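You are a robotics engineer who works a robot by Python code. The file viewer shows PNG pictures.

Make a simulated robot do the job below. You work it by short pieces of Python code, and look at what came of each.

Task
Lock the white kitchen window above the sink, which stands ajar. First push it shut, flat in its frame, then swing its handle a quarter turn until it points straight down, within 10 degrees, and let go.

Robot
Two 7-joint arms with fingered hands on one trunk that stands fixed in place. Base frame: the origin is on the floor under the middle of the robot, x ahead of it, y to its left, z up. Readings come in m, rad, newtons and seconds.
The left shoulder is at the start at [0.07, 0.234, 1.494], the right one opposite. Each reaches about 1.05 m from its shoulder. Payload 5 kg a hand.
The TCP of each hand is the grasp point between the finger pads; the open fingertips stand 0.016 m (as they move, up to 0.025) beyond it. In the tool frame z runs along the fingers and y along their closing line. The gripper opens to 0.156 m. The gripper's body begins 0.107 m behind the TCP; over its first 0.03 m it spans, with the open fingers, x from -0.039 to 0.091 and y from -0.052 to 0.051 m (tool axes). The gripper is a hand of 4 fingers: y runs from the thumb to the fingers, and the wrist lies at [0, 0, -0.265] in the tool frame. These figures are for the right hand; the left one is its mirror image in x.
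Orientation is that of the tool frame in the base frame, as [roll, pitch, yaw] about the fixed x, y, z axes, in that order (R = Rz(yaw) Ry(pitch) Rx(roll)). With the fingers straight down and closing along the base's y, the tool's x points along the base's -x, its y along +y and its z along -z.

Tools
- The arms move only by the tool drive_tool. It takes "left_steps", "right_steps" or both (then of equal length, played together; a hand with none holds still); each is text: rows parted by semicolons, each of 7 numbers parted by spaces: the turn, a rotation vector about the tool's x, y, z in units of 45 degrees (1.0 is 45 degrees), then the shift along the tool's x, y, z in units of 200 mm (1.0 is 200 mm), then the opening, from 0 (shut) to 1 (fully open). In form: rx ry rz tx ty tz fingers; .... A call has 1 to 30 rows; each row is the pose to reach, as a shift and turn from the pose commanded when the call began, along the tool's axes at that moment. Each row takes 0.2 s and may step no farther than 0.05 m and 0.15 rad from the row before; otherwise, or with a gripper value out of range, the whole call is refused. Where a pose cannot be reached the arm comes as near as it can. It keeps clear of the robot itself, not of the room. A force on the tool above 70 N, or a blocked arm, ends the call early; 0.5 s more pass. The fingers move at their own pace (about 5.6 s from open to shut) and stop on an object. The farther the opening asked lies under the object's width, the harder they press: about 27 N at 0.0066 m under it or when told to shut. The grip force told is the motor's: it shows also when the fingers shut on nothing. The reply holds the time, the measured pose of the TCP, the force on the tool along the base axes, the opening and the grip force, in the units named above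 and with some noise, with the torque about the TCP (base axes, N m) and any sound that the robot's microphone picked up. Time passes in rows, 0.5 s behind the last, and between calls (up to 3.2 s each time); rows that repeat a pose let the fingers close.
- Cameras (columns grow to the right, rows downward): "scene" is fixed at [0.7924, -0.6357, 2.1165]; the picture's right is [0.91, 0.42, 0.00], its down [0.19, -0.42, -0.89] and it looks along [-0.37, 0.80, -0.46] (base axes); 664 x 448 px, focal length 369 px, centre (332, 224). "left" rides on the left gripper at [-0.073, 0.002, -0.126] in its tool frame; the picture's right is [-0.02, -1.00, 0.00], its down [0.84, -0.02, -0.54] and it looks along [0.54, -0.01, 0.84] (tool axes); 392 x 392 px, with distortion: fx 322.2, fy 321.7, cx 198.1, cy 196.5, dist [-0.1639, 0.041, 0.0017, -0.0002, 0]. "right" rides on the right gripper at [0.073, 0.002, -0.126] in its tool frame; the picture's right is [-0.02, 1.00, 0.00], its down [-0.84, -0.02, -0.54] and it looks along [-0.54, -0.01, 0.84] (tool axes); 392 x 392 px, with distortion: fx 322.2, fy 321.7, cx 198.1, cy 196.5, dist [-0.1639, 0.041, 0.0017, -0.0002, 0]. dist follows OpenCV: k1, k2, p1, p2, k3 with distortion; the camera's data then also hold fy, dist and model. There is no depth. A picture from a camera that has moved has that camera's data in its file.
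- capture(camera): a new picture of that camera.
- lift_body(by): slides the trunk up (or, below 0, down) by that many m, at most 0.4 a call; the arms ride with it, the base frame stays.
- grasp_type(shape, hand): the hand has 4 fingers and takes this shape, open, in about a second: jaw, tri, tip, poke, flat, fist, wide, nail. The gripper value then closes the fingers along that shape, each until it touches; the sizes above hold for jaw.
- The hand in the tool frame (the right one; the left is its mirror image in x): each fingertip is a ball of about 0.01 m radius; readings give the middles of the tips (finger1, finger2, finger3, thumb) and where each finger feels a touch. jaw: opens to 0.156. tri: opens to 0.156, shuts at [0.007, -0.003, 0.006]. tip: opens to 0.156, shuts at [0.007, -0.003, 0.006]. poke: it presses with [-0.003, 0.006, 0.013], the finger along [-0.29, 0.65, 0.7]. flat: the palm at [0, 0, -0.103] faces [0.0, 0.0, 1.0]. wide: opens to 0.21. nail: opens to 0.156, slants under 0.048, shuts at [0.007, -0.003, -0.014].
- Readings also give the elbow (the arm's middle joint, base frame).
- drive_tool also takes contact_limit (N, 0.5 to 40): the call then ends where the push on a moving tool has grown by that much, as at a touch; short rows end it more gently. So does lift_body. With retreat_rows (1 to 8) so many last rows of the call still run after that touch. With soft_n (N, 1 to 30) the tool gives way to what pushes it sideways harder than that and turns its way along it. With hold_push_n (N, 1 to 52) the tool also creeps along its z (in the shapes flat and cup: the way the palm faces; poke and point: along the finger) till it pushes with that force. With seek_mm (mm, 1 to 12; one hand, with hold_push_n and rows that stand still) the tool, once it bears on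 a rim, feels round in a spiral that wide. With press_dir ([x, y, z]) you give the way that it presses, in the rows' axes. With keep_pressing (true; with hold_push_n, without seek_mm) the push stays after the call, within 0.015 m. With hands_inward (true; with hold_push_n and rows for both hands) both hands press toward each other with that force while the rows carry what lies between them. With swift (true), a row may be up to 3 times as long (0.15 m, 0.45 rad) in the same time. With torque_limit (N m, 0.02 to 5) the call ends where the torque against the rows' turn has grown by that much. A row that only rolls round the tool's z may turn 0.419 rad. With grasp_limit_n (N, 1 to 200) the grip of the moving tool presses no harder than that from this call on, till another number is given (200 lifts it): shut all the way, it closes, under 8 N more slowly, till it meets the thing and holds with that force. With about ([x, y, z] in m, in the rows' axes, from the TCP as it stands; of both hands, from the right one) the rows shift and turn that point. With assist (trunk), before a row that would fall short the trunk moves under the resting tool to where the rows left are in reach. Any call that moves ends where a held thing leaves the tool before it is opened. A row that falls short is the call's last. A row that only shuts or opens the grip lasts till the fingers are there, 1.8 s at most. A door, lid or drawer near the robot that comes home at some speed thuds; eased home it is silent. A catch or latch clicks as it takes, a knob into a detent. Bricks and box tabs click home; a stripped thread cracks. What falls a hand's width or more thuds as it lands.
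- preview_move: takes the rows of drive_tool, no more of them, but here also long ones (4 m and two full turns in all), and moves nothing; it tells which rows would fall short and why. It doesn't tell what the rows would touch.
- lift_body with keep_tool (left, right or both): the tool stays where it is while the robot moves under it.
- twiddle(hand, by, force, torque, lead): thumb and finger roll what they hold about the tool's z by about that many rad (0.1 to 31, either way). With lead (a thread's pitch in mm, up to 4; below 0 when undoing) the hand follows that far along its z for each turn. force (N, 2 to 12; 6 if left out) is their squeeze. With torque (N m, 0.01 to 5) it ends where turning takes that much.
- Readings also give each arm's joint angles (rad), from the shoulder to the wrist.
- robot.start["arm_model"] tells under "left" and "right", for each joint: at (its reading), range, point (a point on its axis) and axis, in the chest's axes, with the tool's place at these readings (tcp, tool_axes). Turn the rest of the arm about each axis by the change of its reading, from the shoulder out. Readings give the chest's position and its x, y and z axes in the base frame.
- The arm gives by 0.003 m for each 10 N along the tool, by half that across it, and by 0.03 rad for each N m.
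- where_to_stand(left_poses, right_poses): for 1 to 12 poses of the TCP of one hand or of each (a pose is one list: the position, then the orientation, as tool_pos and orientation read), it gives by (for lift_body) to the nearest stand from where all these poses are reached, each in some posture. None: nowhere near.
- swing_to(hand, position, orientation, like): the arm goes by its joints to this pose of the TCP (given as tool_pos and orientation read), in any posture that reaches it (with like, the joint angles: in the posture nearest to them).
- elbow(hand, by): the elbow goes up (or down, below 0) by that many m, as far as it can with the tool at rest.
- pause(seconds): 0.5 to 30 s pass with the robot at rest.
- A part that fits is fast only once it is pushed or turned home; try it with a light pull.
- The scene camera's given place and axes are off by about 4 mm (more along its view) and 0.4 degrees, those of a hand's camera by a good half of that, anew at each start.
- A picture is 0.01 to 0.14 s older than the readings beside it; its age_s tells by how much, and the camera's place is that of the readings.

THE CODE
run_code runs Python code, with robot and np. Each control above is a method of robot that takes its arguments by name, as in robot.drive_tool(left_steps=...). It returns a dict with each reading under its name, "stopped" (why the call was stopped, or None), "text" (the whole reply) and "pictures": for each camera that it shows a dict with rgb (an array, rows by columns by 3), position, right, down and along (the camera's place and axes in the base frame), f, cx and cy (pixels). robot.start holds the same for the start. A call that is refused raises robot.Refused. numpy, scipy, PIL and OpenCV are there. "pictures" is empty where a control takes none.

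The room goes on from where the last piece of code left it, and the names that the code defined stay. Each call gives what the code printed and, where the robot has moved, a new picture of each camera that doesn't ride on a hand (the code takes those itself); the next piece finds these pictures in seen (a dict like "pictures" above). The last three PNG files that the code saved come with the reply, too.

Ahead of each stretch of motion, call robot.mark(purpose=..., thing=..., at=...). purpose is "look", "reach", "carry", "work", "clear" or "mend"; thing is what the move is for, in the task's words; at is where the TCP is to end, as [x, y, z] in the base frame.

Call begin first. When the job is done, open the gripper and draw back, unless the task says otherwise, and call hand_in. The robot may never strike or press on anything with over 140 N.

Request:
begin()

```text
The code runs in /workdir/runs/start0.
time: 0.0
left_tool_pos: [0.3796, 0.2333, 1.4852]
left_orientation: [3.141, 0.0, 3.141]
left_force: [0.1, -1.4, -0.2]
left_torque: [-0.02, -0.01, -0.03]
left_opening: 0.1557
left_grip_force: 0.0
left_shape: jaw
left_fingertips: [[-0.0222, 0.0882, 0.0062], [0.0216, 0.0875, 0.0063], [0.0223, -0.0886, 0.0061], [-0.0218, -0.0874, 0.0057]]
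left_joint angles: [0.129, 2.122, 0.375, 2.129, -0.834, 1.658, -0.906]
left_elbow: [0.0748, 0.5274, 1.6925]
right_tool_pos: [0.38, -0.2342, 1.3838]
right_orientation: [3.141, 0.001, 3.139]
right_force: [0.5, 0.1, -0.6]
right_torque: [0.0, -0.01, 0.0]
right_opening: 0.1558
right_grip_force: 0.1
right_shape: jaw
right_fingertips: [[0.022, 0.0872, 0.0058], [-0.0218, 0.0866, 0.0058], [-0.022, -0.087, 0.0061], [0.0211, -0.0869, 0.0066]]
right_joint angles: [0.197, 2.248, 0.08, 2.293, -0.869, 1.353, 2.175]
right_elbow: [0.0568, -0.5072, 1.7186]
trunk travel left (down, up): [-0.88, 0.06]
chest position: [0.0002, 0.0007, 1.4959]
chest axes: [[1.0, 0.0, -0.0001], [0.0, 1.0, 0.0], [0.0001, 0.0, 1.0]]
at 0 s; pictures: scene
```

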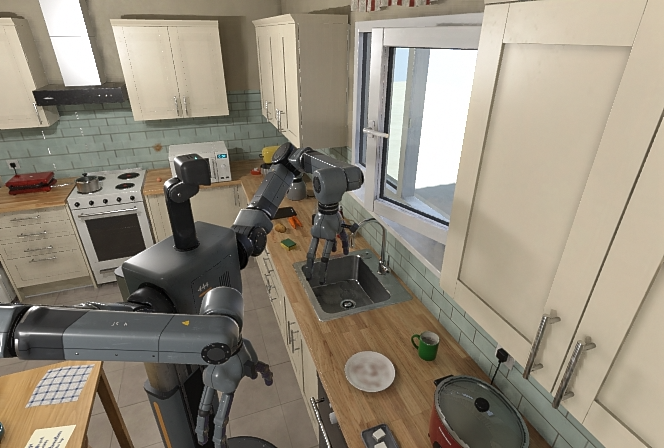

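```python
from PIL import Image
import json
print({k:v for k,v in robot.start.items() if k not in('pictures','text')})
P={}
for c in ['scene','left','right']:
    r=robot.capture(camera=c)
    P[c]=r['pictures'][c]
    print(c,{k:v for k,v in P[c].items() if k!='rgb'})
im=Image.fromarray(P['scene']['rgb'])
im.crop((320,0,520,300)).resize((800,1200),Image.LANCZOS).save('a.png')
Image.fromarray(np.hstack([P['left']['rgb'],P['right']['rgb']])).resize((1568,784),Image.LANCZOS).save('b.png')
im.resize((1328,896),Image.LANCZOS).save('c.png')
```

```text
{'stopped': None, 'time': 0.0, 'left_tool_pos': [0.3796, 0.2333, 1.4852], 'left_orientation': [3.141, 0.0, 3.141], 'left_force': [0.1, -1.4, -0.2], 'left_torque': [-0.02, -0.01, -0.03], 'left_opening': 0.1557, 'left_grip_force': 0.0, 'left_shape': 'jaw', 'left_fingertips': [[-0.0222, 0.0882, 0.0062], [0.0216, 0.0875, 0.0063], [0.0223, -0.0886, 0.0061], [-0.0218, -0.0874, 0.0057]], 'left_joint angles': [0.129, 2.122, 0.375, 2.129, -0.834, 1.658, -0.906], 'left_elbow': [0.0748, 0.5274, 1.6925], 'right_tool_pos': [0.38, -0.2342, 1.3838], 'right_orientation': [3.141, 0.001, 3.139], 'right_force': [0.5, 0.1, -0.6], 'right_torque': [0.0, -0.01, 0.0], 'right_opening': 0.1558, 'right_grip_force': 0.1, 'right_shape': 'jaw', 'right_fingertips': [[0.022, 0.0872, 0.0058], [-0.0218, 0.0866, 0.0058], [-0.022, -0.087, 0.0061], [0.0211, -0.0869, 0.0066]], 'right_joint angles': [0.197, 2.248, 0.08, 2.293, -0.869, 1.353, 2.175], 'right_elbow': [0.0568, -0.5072, 1.7186], 'trunk travel left (down, up)': [-0.88, 0.06], 'chest position': [0.0002, 0.0007, 1.4959], 'chest axes': [[1.0, 0.0, -0.0001], [0.0, 1.0, 0.0], [0.0001, 0.0, 1.0]], 'arm_model': {'left': {'at': [0.12898, 2.12302, 0.37542, 2.12913, -0.83427, 1.65876, -0.906], 'range': [[-1.15192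, 2.96706], [-0.40143, 2.56563], [-2.56563, 2.56563], [0.03491, 2.51327], [-2.86234, 2.86234], [-2.00713, 2.00713], [-3.00197, 3.00197]], 'point': [[0.0699, 0.157, 0.0001], [0.0699, 0.2336, 0.0001], [0.0628, 0.3233, 0.0549], [0.0751, 0.5264, 0.197], [0.1946, 0.4637, 0.2309], [0.3781, 0.2338, 0.2564], [0.3782, 0.2338, 0.2014]], 'axis': [[0.0, -1.0, 0.0], [0.9917, 0.0, 0.1287], [0.0675, -0.8513, -0.5202], [0.4656, 0.4881, -0.7383], [-0.7842, 0.6142, -0.0885], [0.6166, 0.7872, -0.0005], [-0.0002, 0.0007, 1.0]], 'slides': [False, False, False, False, False, False, False], 'tcp': [0.3782, 0.2336, -0.0082], 'tool_axes': [[-1.0, -0.0003, -0.0002], [-0.0003, 1.0, -0.0007], [0.0002, -0.0007, -1.0]]}, 'right': {'at': [0.19775, 2.24816, 0.08046, 2.29354, -0.86865, 1.3535, 2.17503], 'range': [[-1.15192, 2.96706], [-0.40143, 2.56563], [-2.56563, 2.56563], [0.03491, 2.51327], [-2.86234, 2.86234], [-2.00713, 2.00713], [-3.00197, 3.00197]], 'point': [[0.0699, -0.157, 0.0001], [0.0699, -0.2336, 0.0001], [0.0569, -0.3158, 0.0649], [0.0583, -0.5058, 0.2245], [0.1851, -0.449, 0.2163], [0.378, -0.2341, 0.155], [0.3781, -0.2341, 0.1]], 'axis': [[0.0, -1.0, 0.0], [-0.9805, 0.0, -0.1965], [-0.1232, -0.7792, 0.6146], [-0.2315, 0.6248, 0.7457], [0.8052, 0.5532, -0.2135], [-0.5663, 0.8242, -0.0002], [0.0019, 0.0011, -1.0]], 'slides': [False, False, False, False, False, False, False], 'tcp': [0.3785, -0.2339, -0.1097], 'tool_axes': [[-1.0, 0.0021, -0.0019], [0.0021, 1.0, 0.0011], [0.0019, 0.0011, -1.0]]}}}
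scene {'position': array([ 0.7924, -0.6357,  2.1165]), 'right': array([0.9064, 0.4225, 0.    ]), 'down': array([ 0.1947, -0.4177, -0.8875]), 'along': array([-0.3749,  0.8044, -0.4609]), 'f': 368.8, 'cx': 332.0, 'cy': 224.0, 'age_s': 0.025}
left {'position': array([0.4519, 0.2363, 1.6118]), 'right': array([ 0.0248, -0.9997,  0.0027]), 'down': array([-0.8386, -0.0194,  0.5442]), 'along': array([-0.5441, -0.0158, -0.8389]), 'f': 322.2, 'cx': 198.1, 'cy': 196.5, 'fy': 321.7, 'dist': array([-0.1639,  0.041 ,  0.0017, -0.0002,  0.    ]), 'model': 'radial', 'age_s': 0.049}
right {'position': array([ 0.306 , -0.2323,  1.5098]), 'right': array([0.0262, 0.9997, 0.0029]), 'down': array([ 0.8375, -0.0236,  0.5459]), 'along': array([ 0.5458, -0.0119, -0.8378]), 'f': 322.2, 'cx': 198.1, 'cy': 196.5, 'fy': 321.7, 'dist': array([-0.1639,  0.041 ,  0.0017, -0.0002,  0.    ]), 'model': 'radial', 'age_s': 0.046}
at 0 s; pictures: a.png, b.png, c.png
```

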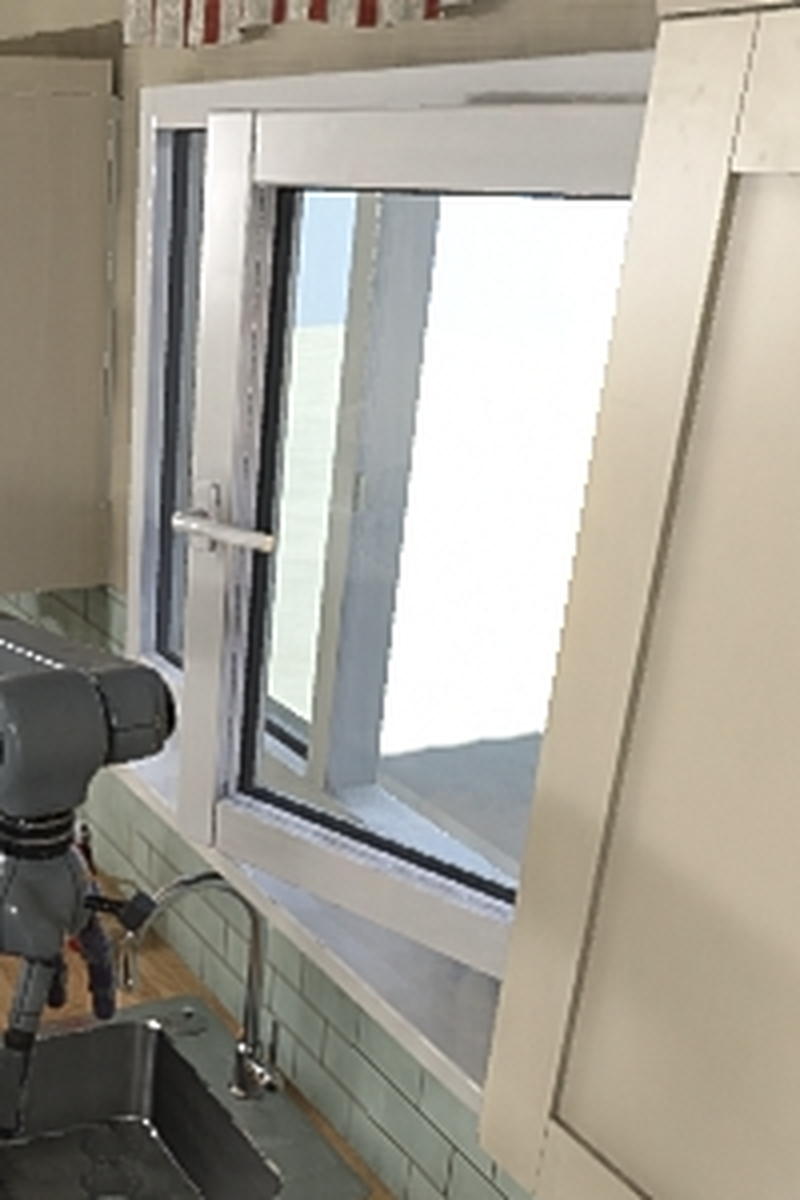

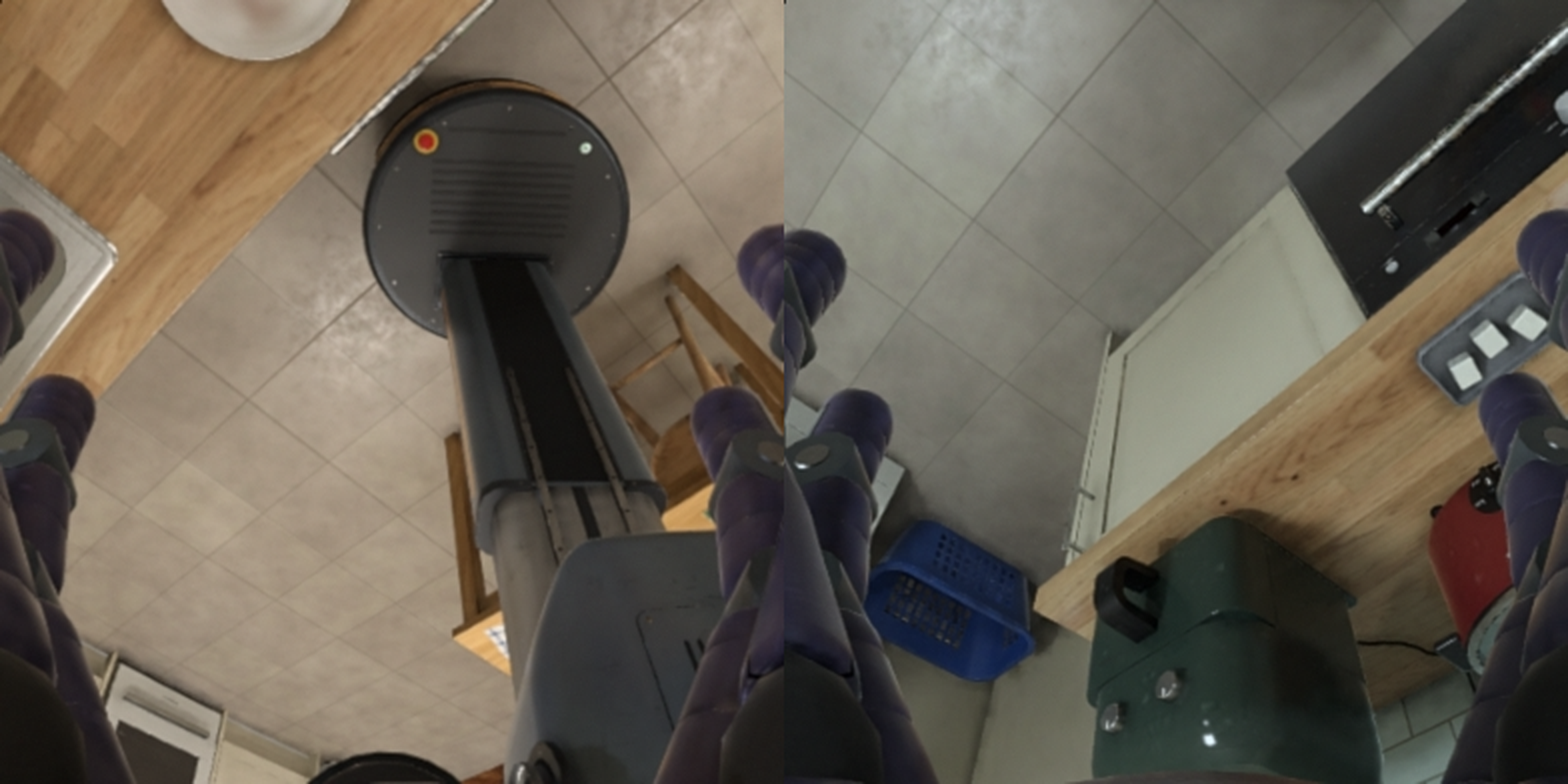

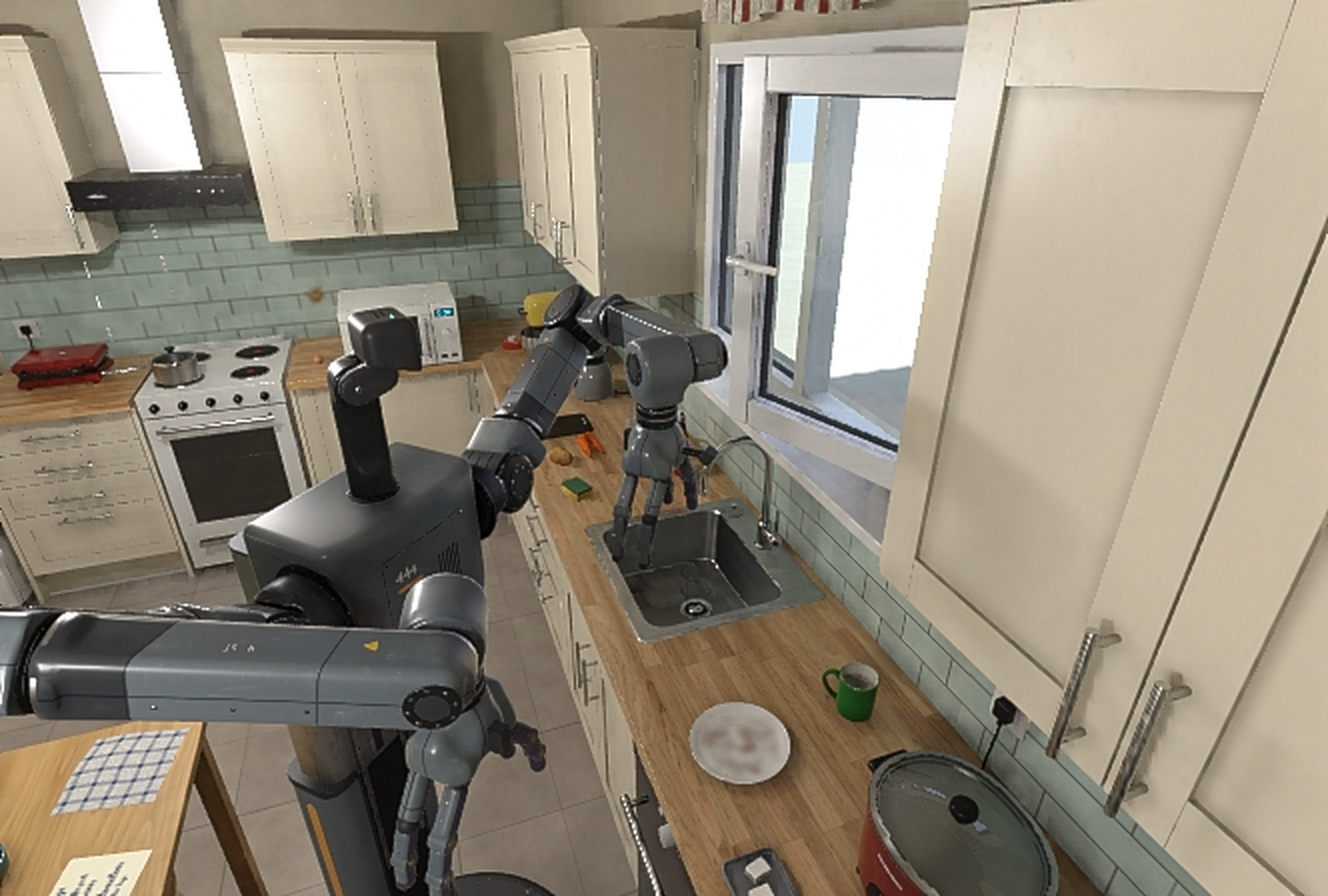

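```python
import cv2
from scipy.spatial.transform import Rotation as Ro
np.set_printoptions(precision=4,suppress=True)
def ray(p,u,v):
    if 'dist' in p:
        K=np.array([[p['f'],0,p['cx']],[0,p['fy'],p['cy']],[0,0,1]])
        x,y=cv2.undistortPoints(np.array([[[u,v]]],float),K,np.array(p['dist'],float))[0,0]
    else:
        x,y=(u-p['cx'])/p['f'],(v-p['cy'])/p['f']
    d=x*np.array(p['right'])+y*np.array(p['down'])+np.array(p['along'])
    return np.array(p['position']),d/np.linalg.norm(d)
def proj(p,X):
    X=np.atleast_2d(X)-p['position']
    c=np.stack([X@p['right'],X@p['down'],X@p['along']],1)
    if 'dist' in p:
        K=np.array([[p['f'],0,p['cx']],[0,p['fy'],p['cy']],[0,0,1]])
        return cv2.projectPoints(c,np.zeros(3),np.zeros(3),K,np.array(p['dist'],float))[0][:,0]
    return c[:,:2]/c[:,2:]*p['f']+[p['cx'],p['cy']]
def onz(p,u,v,z):
    o,d=ray(p,u,v); return o+d*(z-o[2])/d[2]
def onplane(p,u,v,n,c):
    o,d=ray(p,u,v); return o+d*(c-o@n)/(d@n)
def tri(rs):
    A=np.zeros((3,3));b=np.zeros(3)
    for o,d in rs:
        M=np.eye(3)-np.outer(d,d);A+=M;b+=M@o
    X=np.linalg.solve(A,b)
    return X,[round(float(np.linalg.norm(np.cross(X-o,d))),4) for o,d in rs]
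def avg(c,n=8):
    ps=[robot.capture(camera=c)['pictures'][c] for i in range(n)]
    p=dict(ps[-1]); p['rgb']=np.mean([q['rgb'].astype(float) for q in ps],0).round().astype(np.uint8)
    for k in ['position','right','down','along']: p[k]=np.mean([q[k] for q in ps],0)
    return p
from PIL import ImageDraw
def zoom(p,box,s,name,pts=None,step=10):
    im=Image.fromarray(p['rgb']).crop(box).resize(((box[2]-box[0])*s,(box[3]-box[1])*s),Image.BICUBIC)
    d=ImageDraw.Draw(im)
    for u in range(-(-box[0]//step)*step,box[2],step):
        x=(u-box[0]+.5)*s; d.line([x,0,x,8],fill=(255,0,0)); d.text((x+2,8),str(u),fill=(255,0,0))
    for v in range(-(-box[1]//step)*step,box[3],step):
        y=(v-box[1]+.5)*s; d.line([0,y,8,y],fill=(255,0,0)); d.text((10,y-5),str(v),fill=(255,0,0))
    if pts is not None:
        for u,v in pts:
            x=(u-box[0]+.5)*s;y=(v-box[1]+.5)*s; d.ellipse([x-3,y-3,x+3,y+3],outline=(0,255,0))
    im.save(name)
S=avg('scene');L=P['left'];Rr=P['right']
print('sink corner',tri([ray(S,320,321.5),ray(L,59,127)]))
print('sugar',tri([ray(S,379,434),ray(Rr,(1525-784)/2,322/2)]))
for z in [0.9]:
    print([onz(S,*q,z) for q in [(242,183),(270,262),(349,447)]])
    print([onz(L,*q,z) for q in [(240,0),(52,196)]])
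    print([onz(Rr,*q,z) for q in [(126,295),(390,95)]])
zoom(S,(340,0,500,140),7,'a.png');zoom(S,(340,110,500,290),7,'b.png');zoom(S,(352,112,402,152),22,'c.png',step=5)
```

```text
sink corner (array([0.1734, 0.5645, 0.8892]), [0.0035, 0.0035])
sugar (array([0.6087, 0.1308, 0.9214]), [0.0007, 0.0007])
[array([-1.2822,  1.8754,  0.9   ]), array([-0.3247,  0.8847,  0.9   ]), array([0.5297, 0.061 , 0.9   ])]
[array([0.4575, 0.1514, 0.9   ]), array([-0.0169,  0.62  ,  0.9   ])]
[array([ 1.0385, -0.4589,  0.9   ]), array([0.4702, 0.1501, 0.9   ])]
at 0 s; pictures: a.png, b.png, c.png
```

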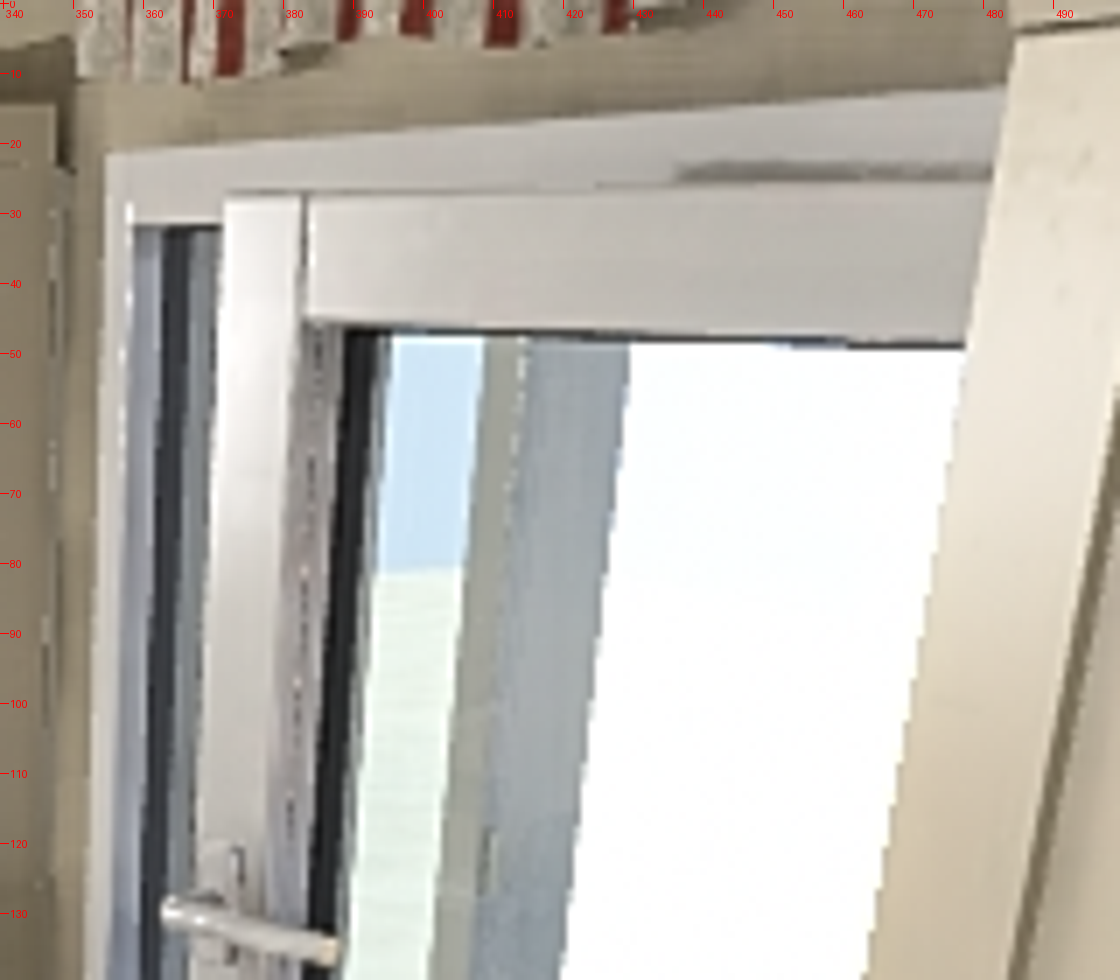

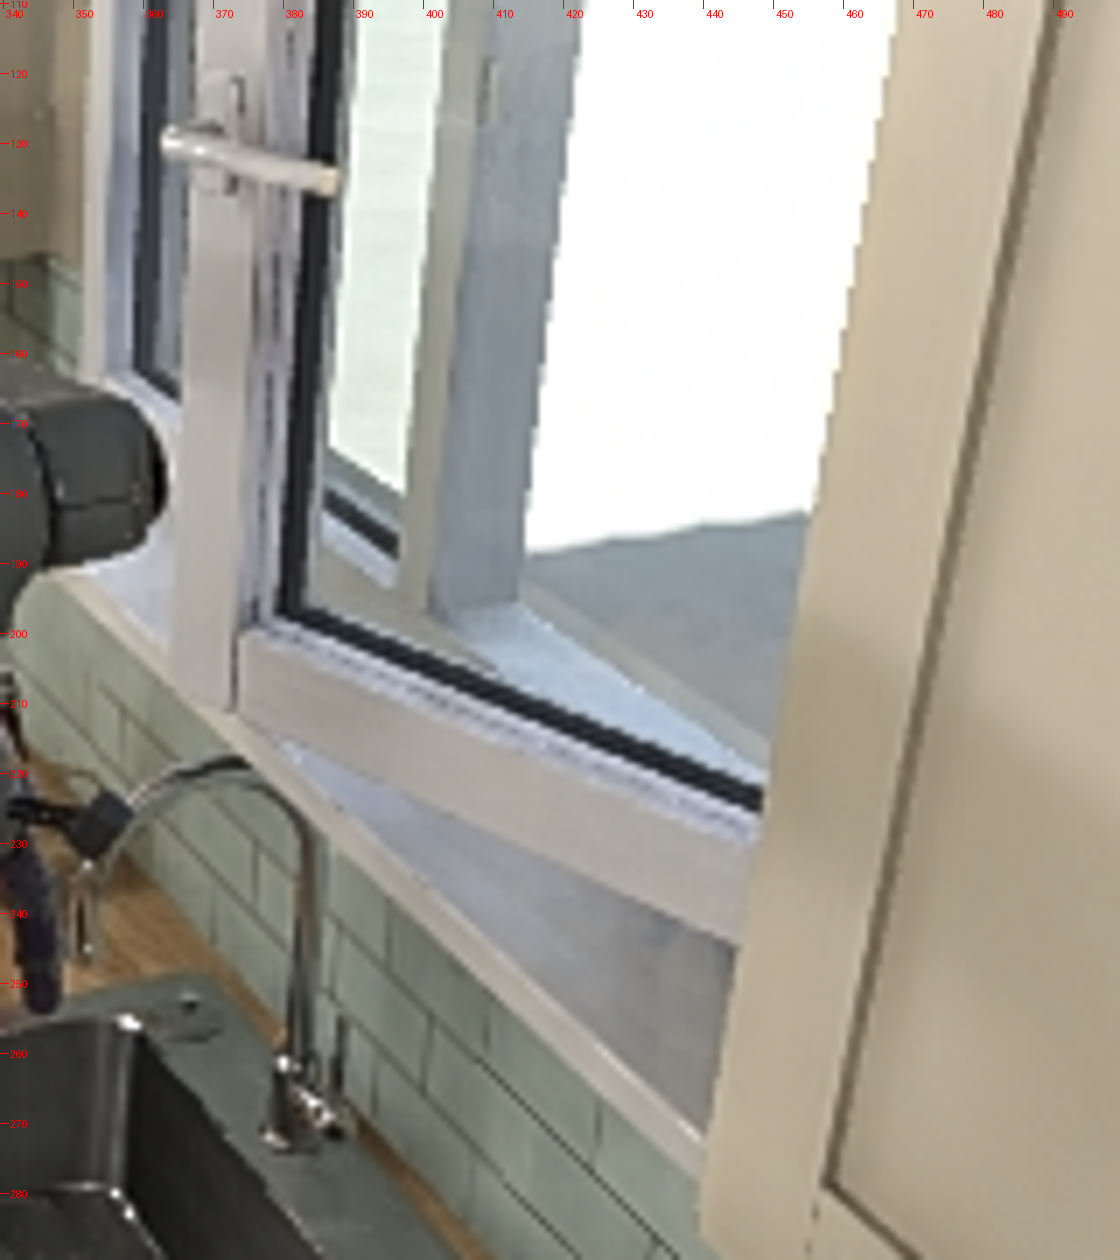

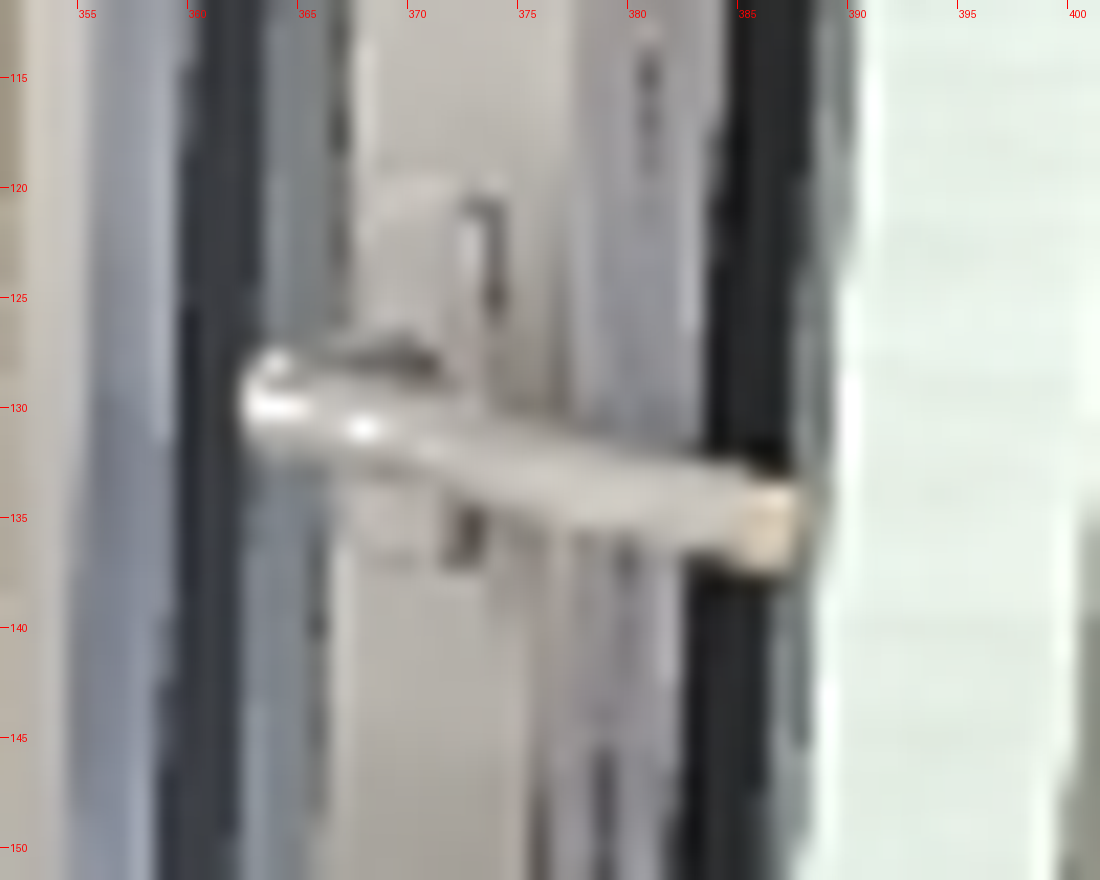

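```python
def hdir(p,a,b):
    m=np.cross(ray(p,*a)[1],ray(p,*b)[1]); d=np.cross(m,[0,0,1]); d/=np.linalg.norm(d)
    if d[0]<0:d=-d
    return d,np.degrees(np.arctan2(d[1],d[0]))
print('sill',hdir(S,(351,192),(439,272)))
print('sill low',hdir(S,(348,193),(439,277.5)))
print('frame top',hdir(S,(355,21.5),(483,11.7)))
print('wall/counter',hdir(S,(370,246),(406,288)))
print('sash bottom',hdir(S,(373.5,211),(444,244.5)))
print('sash gasket',hdir(S,(383,196.5),(448,222.5)))
print('sash top',hdir(S,(371.5,27),(482,25.3)))
print('counter edge',hdir(S,(270,262),(349,447)),hdir(L,(240,0),(52,196)))
n=np.array([np.cos(np.radians(45.5)),np.sin(np.radians(45.5)),0]);t=np.array([n[1],-n[0],0])
def W(X): return np.array([X@t,X@n,X[2]])
for q in [(370,246),(406,288),(270,262),(349,447)]: print(q,W(onz(S,*q,0.9)))
for c in [1.0,1.03,1.06]:
  print(c)
  for nm,q in dict(ftl=(355,21.5),ftr=(483,11.7),mull_b=(401,197),mull_l=(396,193),strike=(409,122),fixbl=(354,162)).items(): print('  ',nm,W(onplane(S,*q,n,c)))
zoom(S,(300,200,520,400),5,'a.png')
```

```text
sill (array([ 0.7148, -0.6994, -0.    ]), np.float64(-44.37633740214764))
sill low (array([ 0.7153, -0.6988, -0.    ]), np.float64(-44.328587258351824))
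frame top (array([ 0.6579, -0.7531,  0.    ]), np.float64(-48.8620888276296))
wall/counter (array([ 0.6975, -0.7166, -0.    ]), np.float64(-45.77223647518488))
sash bottom (array([ 0.8972, -0.4415, -0.    ]), np.float64(-26.20209245706912))
sash gasket (array([ 0.9123, -0.4096, -0.    ]), np.float64(-24.18042498463588))
sash top (array([ 0.8851, -0.4654,  0.    ]), np.float64(-27.736075140854595))
counter edge (array([ 0.7199, -0.694 , -0.    ]), np.float64(-43.95068295088826)) (array([ 0.7115, -0.7027,  0.    ]), np.float64(-44.64218754240967))
(370, 246) [-0.8107  1.0439  0.9   ]
(406, 288) [-0.3464  1.0336  0.9   ]
(270, 262) [-0.8517  0.4034  0.9   ]
(349, 447) [0.3351 0.4148 0.9   ]
1.0
   ftl [-1.0407  1.      2.1683]
   ftr [-0.057   1.      2.1735]
   mull_b [-0.4268  1.      1.4026]
   mull_l [-0.4765  1.      1.4043]
   strike [-0.4188  1.      1.7655]
   fixbl [-1.0016  1.      1.406 ]
1.03
   ftl [-1.1093  1.03    2.17  ]
   ftr [-0.0927  1.03    2.1754]
   mull_b [-0.4748  1.03    1.3787]
   mull_l [-0.5262  1.03    1.3805]
   strike [-0.4666  1.03    1.7538]
   fixbl [-1.0688  1.03    1.3823]
1.06
   ftl [-1.1778  1.06    2.1717]
   ftr [-0.1283  1.06    2.1773]
   mull_b [-0.5229  1.06    1.3549]
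   mull_l [-0.5759  1.06    1.3567]
   strike [-0.5143  1.06    1.742 ]
   fixbl [-1.136   1.06    1.3586]
at 0 s; pictures: a.png
```

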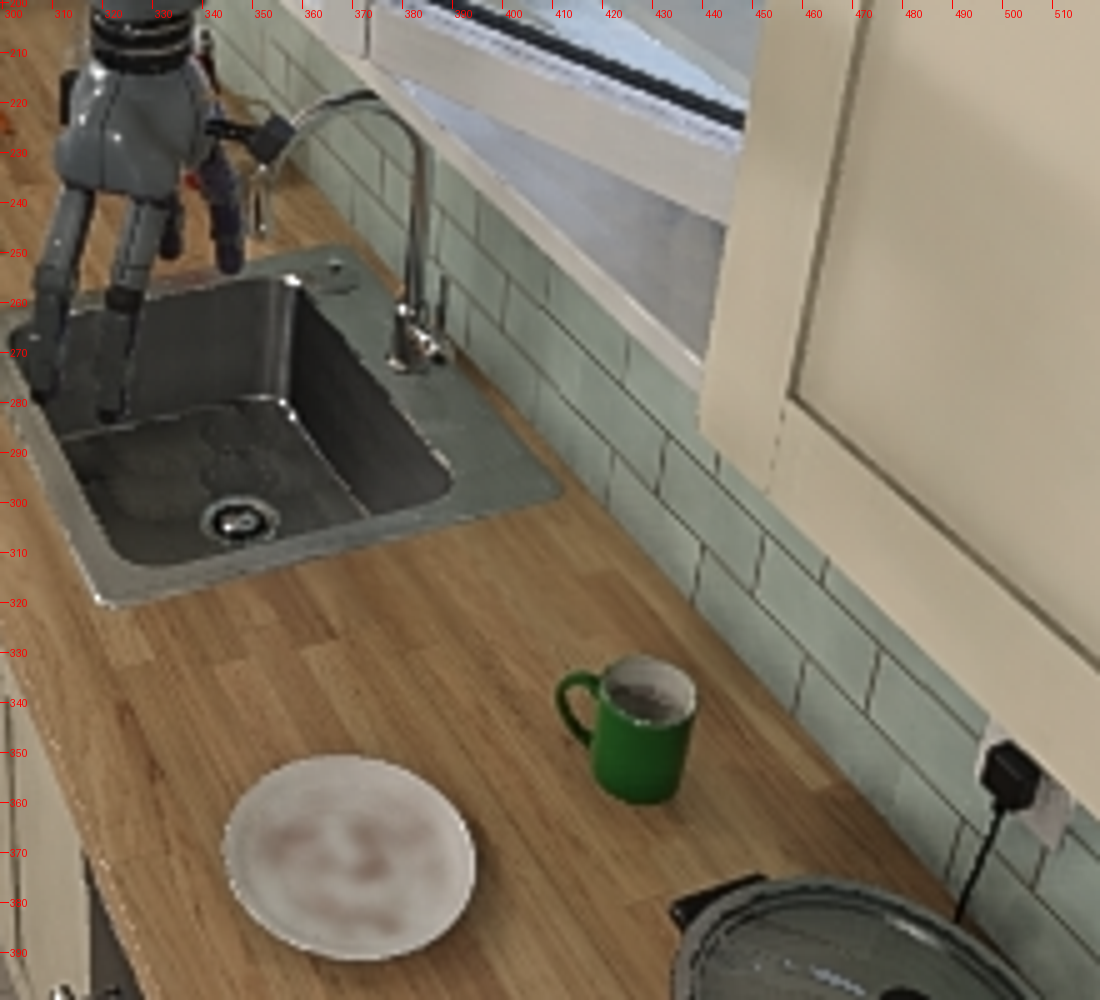

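```python
a=np.radians(45.6);n=np.array([np.cos(a),np.sin(a),0]);t=np.array([n[1],-n[0],0]);Z=np.array([0,0,1.])
def B(w): return w[0]*t+w[1]*n+w[2]*Z
th=np.radians(18.5);ns=np.cos(th)*n-np.sin(th)*t;ts=np.cross(ns,Z)
for zb in [1.33,1.36,1.39]:
    C=onz(S,364,206.5,zb); c=C@ns
    print(zb,'corner',W(C),'rose',W(onplane(S,371.5,128.5,ns,c)),'piv',W(onplane(S,364.5,130,ns,c-0.05)),'tip',W(onplane(S,386.5,135.3,ns,c-0.05)),'top',W(onplane(S,371.5,27,ns,c)))
print('right cupboard',W(onplane(S,439,285,n,0.70)),'left cupboard',W(onplane(S,300,147,n,0.70)),W(onplane(S,347,146,n,1.04)))
def Rof(r,h='left'): return Ro.from_euler('xyz',r[h+'_orientation']).as_matrix()
def rows(p0,R0,poses):
    out=[]
    for p,R,g in poses:
        rv=Ro.from_matrix(R0.T@R).as_rotvec()/np.radians(45); d=R0.T@(p-p0)/0.2
        out.append(' '.join('%.5f'%x for x in [*rv,*d,g]))
    return '; '.join(out)
def show(r):
    print(r['text'] if False else {k:v for k,v in r.items() if k not in('pictures','text') and not k.startswith('right')})
p0=np.array(robot.start['left_tool_pos']);R0=Rof(robot.start)
C=onz(S,364,206.5,1.36);c=C@ns
piv=onplane(S,364.5,130,ns,c-0.05); G=piv+0.065*ts
Rg=np.stack([-ts,Z,ns],1)
pre=G-0.15*ns
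print('G',G,W(G),'pre',pre,W(pre))
rv=Ro.from_matrix(R0.T@Rg).as_rotvec();print(np.linalg.norm(rv))
N=22;poses=[]
for i in range(1,N+1):
    s=i/N; s=s*s*(3-2*s)
    R=R0@Ro.from_rotvec(rv*s).as_matrix(); p=p0+(pre-p0)*s
    poses.append((p,R,0.55)); w=p-0.265*R[:,2]
    if i%3==1: print(W(p),W(w),np.linalg.norm(w-[0.07,0.234,1.494]))
r=robot.preview_move(left_steps=rows(p0,R0,poses));print(r['text'])
Rc=np.stack([-t,Z,n],1);pc=B([-0.47,0.96,1.75]);Re=Rc@Ro.from_rotvec([0,0,np.pi/2]).as_matrix()
r=robot.preview_move(left_steps=rows(p0,R0,poses+[(G,Rg,.5),(pc+0.065*t,Rc,0),(pc-0.065*Z,Re,0),(pc-0.065*Z-0.15*n,Re,0.5)]));print(r)
```

```text
1.33 corner [-0.5302  0.8539  1.33  ] rose [-0.5053  0.8623  1.7292] piv [-0.4833  0.8169  1.7309] tip [-0.3567  0.8593  1.733 ] top [-0.5324  0.8532  2.1364]
1.36 corner [-0.4714  0.8252  1.36  ] rose [-0.4475  0.8332  1.744 ] piv [-0.4239  0.7884  1.7463] tip [-0.3022  0.8291  1.7483] top [-0.4735  0.8245  2.1356]
1.39 corner [-0.4126  0.7964  1.39  ] rose [-0.3896  0.8041  1.7587] piv [-0.3644  0.7598  1.7616] tip [-0.2478  0.7989  1.7635] top [-0.4146  0.7958  2.1348]
right cupboard [0.3035 0.7    1.4623] left cupboard [-1.1415  0.7     1.4929] [-1.2056  1.04    1.4493]
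G [0.3072 0.8314 1.7463] [-0.3622  0.809   1.7463] pre [0.2417 0.6965 1.7463] [-0.3146  0.6667  1.7463]
1.6203453859784043
[0.1054 0.4337 1.4868] [0.1069 0.4314 1.7518] 0.40178030216696803
[0.0711 0.4527 1.508 ] [0.0898 0.4212 1.7704] 0.39983396601812693
[0.0069 0.4884 1.5477] [0.0544 0.4027 1.7939] 0.39110018718102957
[-0.0746  0.5336  1.598 ] [0.001  0.3844 1.8036] 0.37052597983211216
[-0.1603  0.5811  1.651 ] [-0.0681  0.3778  1.7937] 0.3435220854766397
[-0.2375  0.6239  1.6986] [-0.1431  0.3876  1.7726] 0.3284983035964827
[-0.2932  0.6549  1.7331] [-0.2051  0.4058  1.7538] 0.33435894861864607
[-0.3146  0.6667  1.7463] [-0.2306  0.4154  1.7463] 0.3420755597621385
every row is in reach
left fingertips at the last pose, as now bent (base frame): [[0.262, 0.693, 1.834], [0.223, 0.712, 1.834], [0.223, 0.712, 1.658], [0.262, 0.693, 1.658]]
{'stopped': None, 'text': 'left hand would fall short: row 24, 25, 26 (row 24: joint 7 at its end (1 is at the shoulder); short by 0.012 m and 0.017 rad; another posture of the arm reaches the last pose; with assist the robot looks for a place from which the rows are in reach)\nleft fingertips at the last pose, as now bent (base frame): [[0.296, 0.851, 1.663], [0.296, 0.851, 1.707], [0.17, 0.974, 1.707], [0.17, 0.974, 1.663]]', 'left hand would fall short': 'row 24, 25, 26 (row 24: joint 7 at its end (1 is at the shoulder); short by 0.012 m and 0.017 rad; another posture of the arm reaches the last pose; with assist the robot looks for a place from which the rows are in reach)', 'left fingertips at the last pose, as now bent (base frame)': [[0.296, 0.851, 1.663], [0.296, 0.851, 1.707], [0.17, 0.974, 1.707], [0.17, 0.974, 1.663]], 'pictures': {}}
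at 0 s; pictures: scene
```

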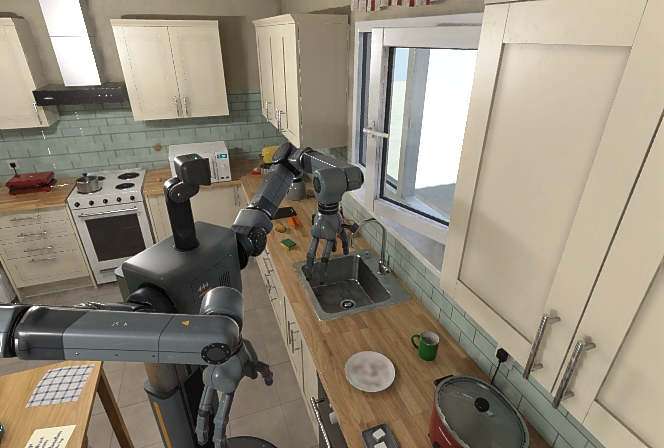

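```python
M=robot.start['arm_model']['left'];q0=np.array(M['at']);lim=np.array(M['range']);chest=np.array(robot.start['chest position'])
def fk(q):
    R=np.eye(3);p=np.zeros(3);pts=[]
    for i in range(7):
        a=np.array(M['axis'][i]);a=a/np.linalg.norm(a);c=np.array(M['point'][i])
        pts.append(R@c+p+chest)
        Ri=Ro.from_rotvec(a*(q[i]-q0[i])).as_matrix()
        p=p+R@(c-Ri@c);R=R@Ri
    return R@np.array(M['tcp'])+p+chest,R@np.array(M['tool_axes']).T,pts
def ik(q,p,R,it=30):
    q=q.copy()
    for k in range(it):
        pp,RR,_=fk(q);e=np.r_[p-pp,Ro.from_matrix(R@RR.T).as_rotvec()]
        if np.linalg.norm(e)<1e-4:break
        J=np.zeros((6,7))
        for j in range(7):
            d=q.copy();d[j]+=1e-5;p2,R2,_=fk(d);J[:,j]=np.r_[p2-pp,Ro.from_matrix(R2@RR.T).as_rotvec()]/1e-5
        q+=np.clip(J.T@np.linalg.solve(J@J.T+1e-5*np.eye(6),e),-.2,.2)
    return q
def interp(pa,Ra,pb,Rb,s): return pa+(pb-pa)*s,Ra@Ro.from_rotvec(Ro.from_matrix(Ra.T@Rb).as_rotvec()*s).as_matrix()
def Rz(a): return Ro.from_rotvec([0,0,a]).as_matrix()
for sg in [-1,1]:
    Rg=np.stack([sg*ts,-sg*Z,ns],1);Rc=np.stack([sg*t,-sg*Z,n],1);Re=Rc@Rz(np.pi/2)
    wps=[(p0,R0),(pre,Rg),(G,Rg),(pc+0.065*t,Rc),(pc-0.065*Z,Re),(pc-0.065*Z-0.15*n,Re)]
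    q=q0.copy();print(sg,np.linalg.norm(Ro.from_matrix(R0.T@Rg).as_rotvec()))
    for A,Bb in zip(wps,wps[1:]):
        for k,s in enumerate(np.linspace(0,1,21)[1:]):
            q=ik(q,*interp(*A,*Bb,s))
            if k%10==9: print(q,W(fk(q)[2][3]))
    r=robot.preview_move(left_steps=rows(p0,R0,[(p,R,.5) for p,R in wps[1:]]));print(r['text'])
```

```text
-1 1.6203453859784043
[ 0.8461  1.9322  0.135   2.2062 -1.6199  2.2571 -1.5831] [-0.396   0.3979  1.6055]
[ 1.8254  2.4436 -0.7112  2.2948 -2.1736  1.3294 -2.4637] [-0.4644  0.2121  1.4557]
[ 1.771   2.3676 -0.8122  2.1454 -2.2796  1.2146 -2.4601] [-0.4651  0.24    1.4715]
[ 1.7203  2.2677 -0.8777  1.9674 -2.3591  1.1074 -2.4709] [-0.4616  0.2757  1.486 ]
[ 1.7168  2.1818 -0.9463  1.6912 -2.1761  0.845  -2.7129] [-0.455   0.3065  1.4889]
[ 1.7276  2.0254 -0.9954  1.3361 -1.832   0.6705 -3.1589] [-0.4366  0.3591  1.4934]
[ 1.7173  2.0952 -1.0842  1.3159 -1.6851  0.572  -4.0484] [-0.445   0.3381  1.4892]
[ 1.778   2.1338 -1.1884  1.2845 -1.5556  0.5143 -4.9824] [-0.448   0.3278  1.4747]
[ 1.7969  2.3296 -1.1719  1.51   -1.5662  0.5558 -4.9035] [-0.4619  0.2616  1.4592]
[ 1.8408  2.5083 -1.1419  1.6941 -1.5353  0.6133 -4.8884] [-0.4616  0.2005  1.4383]
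left hand would fall short: row 3, 4, 5 (row 3: joint 7 at its end (1 is at the shoulder); short by 0.01 m and 0.017 rad; another posture of the arm reaches the last pose; with assist the robot looks for a place from which the rows are in reach)
left fingertips at the last pose, as now bent (base frame): [[0.296, 0.851, 1.663], [0.296, 0.851, 1.707], [0.17, 0.974, 1.707], [0.17, 0.974, 1.663]]
1 2.82383351283508
[ 0.6317  1.017   1.0155  2.3407 -1.9322  2.4517 -0.5026] [-0.2553  0.5167  1.3762]
[ 0.518   0.8757  1.2299  2.4022 -2.9106  1.841  -0.1897] [-0.2385  0.4998  1.3265]
[ 0.4998  0.8509  1.1997  2.2448 -2.9402  1.6533 -0.1964] [-0.2339  0.4969  1.3185]
[ 0.5061  0.8689  1.1583  2.0594 -2.9578  1.483  -0.1967] [-0.2363  0.4992  1.324 ]
[ 0.5723  0.9339  1.1541  1.7728 -2.7763  1.3348 -0.3279] [-0.2445  0.5088  1.3478]
[ 0.6632  1.0561  1.0967  1.4104 -2.5741  1.2012 -0.5008] [-0.2646  0.517   1.3889]
[ 0.4532  1.0635  1.2532  1.3785 -2.4606  1.1433 -1.319 ] [-0.2879  0.4971  1.3715]
[ 0.2716  1.0557  1.3873  1.3338 -2.3509  1.0843 -2.1551] [-0.307   0.4775  1.3579]
[ 0.2388  0.9632  1.5185  1.5617 -2.3662  1.2521 -2.1321] [-0.2982  0.4658  1.3276]
[ 0.2232  0.9041  1.6366  1.7443 -2.351   1.4132 -2.1188] [-0.2924  0.4564  1.3087]
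every row is in reach
left fingertips at the last pose, as now bent (base frame): [[0.17, 0.974, 1.707], [0.17, 0.974, 1.663], [0.296, 0.851, 1.663], [0.296, 0.851, 1.707]]
at 0 s; pictures: scene
```

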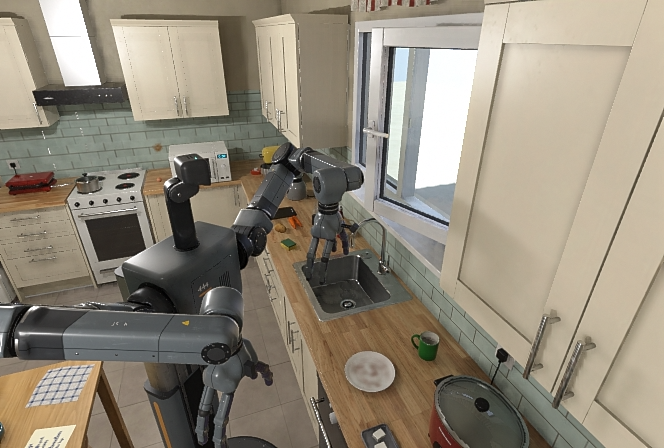

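```python
from scipy.optimize import minimize
pre=G-0.14*ns-0.03*ts
def best(p,R,qs):
    mid=lim.mean(1);half=(lim[:,1]-lim[:,0])/2
    def con(q):
        pp,RR,_=fk(q);return np.r_[p-pp,Ro.from_matrix(R@RR.T).as_rotvec()]
    return minimize(lambda q:np.sum(((q-mid)/half)**8),qs,constraints={'type':'eq','fun':con},method='SLSQP').x
qp=best(pre,Rg,np.array([0.9,1.3,.5,2.3,-2.5,1.7,0.2]));print(qp,W(fk(qp)[2][3]))
for s in np.linspace(0,1,11):
    p,R,pts=fk(q0+(qp-q0)*s);print(round(s,1),W(p),W(R[:,2]),'elbow',W(pts[3]),'dev',np.linalg.norm(np.cross(p-p0,(pre-p0)/np.linalg.norm(pre-p0))).round(3))
wps=[(pre,Rg),(G,Rg),(pc+0.065*t,Rc),(pc-0.065*Z,Re),(pc-0.065*Z-0.15*n,Re)]
q=qp.copy()
for A,Bb in zip(wps,wps[1:]):
    for k,s in enumerate(np.linspace(0,1,21)[1:]):
        q=ik(q,*interp(*A,*Bb,s))
        if k%10==9: print(q,W(fk(q)[2][3]))
```

```text
[-0.5268  0.9479  2.0048  2.2931 -2.4486  1.6096  0.2428] [-0.3991  0.3608  1.3466]
0.0 [0.1064 0.4322 1.4877] [ 0.0006 -0.0004 -1.    ] elbow [-0.315   0.4293  1.6929] dev 0.002
0.1 [0.1244 0.4501 1.5   ] [ 0.1212  0.1319 -0.9838] elbow [-0.3192  0.4515  1.6607] dev 0.028
0.2 [0.1392 0.4736 1.5229] [ 0.2616  0.2574 -0.9302] elbow [-0.3247  0.4679  1.6257] dev 0.063
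0.3 [0.1454 0.5034 1.5555] [ 0.3946  0.3804 -0.8364] elbow [-0.3316  0.4782  1.5885] dev 0.102
0.4 [0.1373 0.5395 1.595 ] [ 0.4933  0.5062 -0.7074] elbow [-0.3399  0.482   1.5501] dev 0.139
0.5 [0.1098 0.5806 1.6374] [ 0.5346  0.637  -0.5554] elbow [-0.3492  0.4789  1.5113] dev 0.169
0.6 [0.0592 0.6231 1.6776] [ 0.5022  0.7677 -0.3979] elbow [-0.3594  0.4688  1.4731] dev 0.185
0.7 [-0.0155  0.6612  1.7107] [ 0.39    0.8854 -0.2528] elbow [-0.3701  0.4516  1.4365] dev 0.179
0.8 [-0.1122  0.6868  1.7336] [ 0.2028  0.9699 -0.1346] elbow [-0.3807  0.4276  1.4026] dev 0.148
0.9 [-0.2254  0.6912  1.7449] [-0.0422  0.9978 -0.0507] elbow [-0.3906  0.3971  1.3723] dev 0.088
1.0 [-0.3463  0.6667  1.7463] [-0.3173  0.9483  0.    ] elbow [-0.3991  0.3608  1.3466] dev 0.0
[-0.5673  0.9813  1.8961  2.1606 -2.5295  1.4643  0.2802] [-0.4017  0.3675  1.3587]
[-0.5987  1.0465  1.8058  2.0002 -2.5943  1.3312  0.3145] [-0.4021  0.3822  1.3778]
[-0.5852  1.1045  1.7648  1.718  -2.4075  1.0986  0.1301] [-0.3983  0.3974  1.3918]
[-0.5676  1.2233  1.7157  1.3569 -2.1349  0.9155 -0.1694] [-0.3898  0.424   1.4234]
[-0.6569  1.1556  1.7555  1.3325 -2.0338  0.8454 -1.0311] [-0.4003  0.4041  1.4108]
[-0.7373  1.0955  1.7719  1.2937 -1.9113  0.7704 -1.9092] [-0.4097  0.3846  1.4025]
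[-0.7396  0.9427  1.8578  1.5204 -1.9274  0.8806 -1.8502] [-0.4178  0.3426  1.3685]
[-0.7319  0.8091  1.9475  1.7029 -1.8992  0.9872 -1.8256] [-0.4181  0.3038  1.3401]
at 0 s; pictures: none, as the robot has not moved
```

```python
def ease(N,ramp=3):
    v=np.minimum(1,np.minimum((np.arange(N)+.7)/ramp,(N-np.arange(N)-.3)/ramp));return np.cumsum(v)/v.sum()
poses=[];q=q0.copy();pl,Rl=p0,R0
for s in ease(26):
    pj,R,_=fk(q0+(qp-q0)*s)
    u=(pre-p0)/np.linalg.norm(pre-p0)
    p=p0+(pre-p0)*s**1.6
    p=0.65*p+0.35*pj
    poses.append((p,R,1-0.45*s));q=ik(q,p,R)
    print(W(p),q,round(np.linalg.norm(p-pl),3),round(Ro.from_matrix(Rl.T@R).magnitude(),3));pl,Rl=p,R
r=robot.preview_move(left_steps=rows(p0,R0,poses+[(p,R,.5) for p,R in wps[1:]]));print(r['text'])
```

```text
[0.1079 0.4329 1.4864] [ 0.1356  2.1195  0.3744  2.1372 -0.8454  1.6483 -0.8991] 0.001 0.017
[0.1083 0.4349 1.4879] [ 0.1649  2.1028  0.3697  2.1541 -0.8716  1.6373 -0.8826] 0.002 0.043
[0.1076 0.4389 1.4914] [ 0.221   2.0665  0.3558  2.1815 -0.9176  1.626  -0.8524] 0.005 0.071
[0.1053 0.4444 1.4967] [ 0.2968  2.0115  0.3312  2.2121 -0.9756  1.6235 -0.8125] 0.008 0.084
[0.1015 0.451  1.5035] [ 0.3886  1.9389  0.2959  2.2421 -1.0428  1.6358 -0.7652] 0.01 0.09
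[0.0963 0.4585 1.5115] [ 0.5014  1.8409  0.2474  2.2706 -1.1235  1.6718 -0.7092] 0.012 0.095
[0.0895 0.4669 1.5207] [ 0.6473  1.6902  0.1815  2.2965 -1.2326  1.7579 -0.6395] 0.014 0.101
[0.0811 0.4762 1.531 ] [ 0.7716  1.3876  0.1815  2.3188 -1.4206  1.9844 -0.5536] 0.016 0.106
[0.071  0.4864 1.5423] [ 0.6975  1.2473  0.3487  2.3446 -1.5267  2.0837 -0.532 ] 0.018 0.111
[0.059  0.4973 1.5544] [ 0.6456  1.1602  0.4849  2.3685 -1.6062  2.1354 -0.5267] 0.02 0.116
[0.0451 0.5091 1.5672] [ 0.6127  1.0894  0.6014  2.3893 -1.6797  2.1711 -0.5276] 0.022 0.121
[0.0292 0.5215 1.5806] [ 0.5911  1.0306  0.7059  2.4066 -1.75    2.1942 -0.5314] 0.024 0.125
[0.0112 0.5345 1.5945] [ 0.5768  0.9816  0.8014  2.4205 -1.8193  2.2068 -0.5357] 0.026 0.129
[-0.009   0.5479  1.6085] [ 0.5677  0.9414  0.8887  2.431  -1.889   2.2101 -0.5384] 0.028 0.133
[-0.0314  0.5617  1.6227] [ 0.5619  0.909   0.9681  2.4383 -1.9602  2.2049 -0.5383] 0.03 0.136
[-0.056   0.5755  1.6368] [ 0.5582  0.8837  1.0395  2.4427 -2.0339  2.1918 -0.5342] 0.032 0.139
[-0.0827  0.5893  1.6507] [ 0.5555  0.865   1.1027  2.4445 -2.1111  2.1713 -0.5252] 0.033 0.141
[-0.1115  0.6028  1.6644] [ 0.553   0.8521  1.1573  2.444  -2.1923  2.1438 -0.5109] 0.035 0.144
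[-0.1424  0.6157  1.6777] [ 0.5501  0.8444  1.2033  2.441  -2.2783  2.1098 -0.4906] 0.036 0.145
[-0.175   0.6278  1.6906] [ 0.5463  0.8413  1.2406  2.4355 -2.3692  2.0697 -0.4641] 0.037 0.147
[-0.2093  0.6388  1.7031] [ 0.5413  0.8426  1.2693  2.427  -2.4655  2.0238 -0.431 ] 0.038 0.148
[-0.245   0.6485  1.7152] [ 0.535   0.8479  1.2896  2.4151 -2.5672  1.9729 -0.3911] 0.039 0.149
[-0.2819  0.6567  1.7269] [ 0.5276  0.8571  1.3021  2.3989 -2.6743  1.9175 -0.3439] 0.04 0.15
[-0.3158  0.6627  1.7372] [ 0.5199  0.8688  1.3071  2.38   -2.7752  1.8645 -0.2951] 0.036 0.136
[-0.3373  0.6657  1.7437] [ 0.5148  0.8778  1.3076  2.3656 -2.8409  1.83   -0.2611] 0.023 0.086
[-0.3463  0.6667  1.7463] [ 0.5126  0.8818  1.3072  2.359  -2.8684  1.8155 -0.2464] 0.009 0.035
every row is in reach
left fingertips at the last pose, as now bent (base frame): [[0.17, 0.974, 1.707], [0.17, 0.974, 1.663], [0.296, 0.851, 1.663], [0.296, 0.851, 1.707]]
at 0 s; pictures: scene
```

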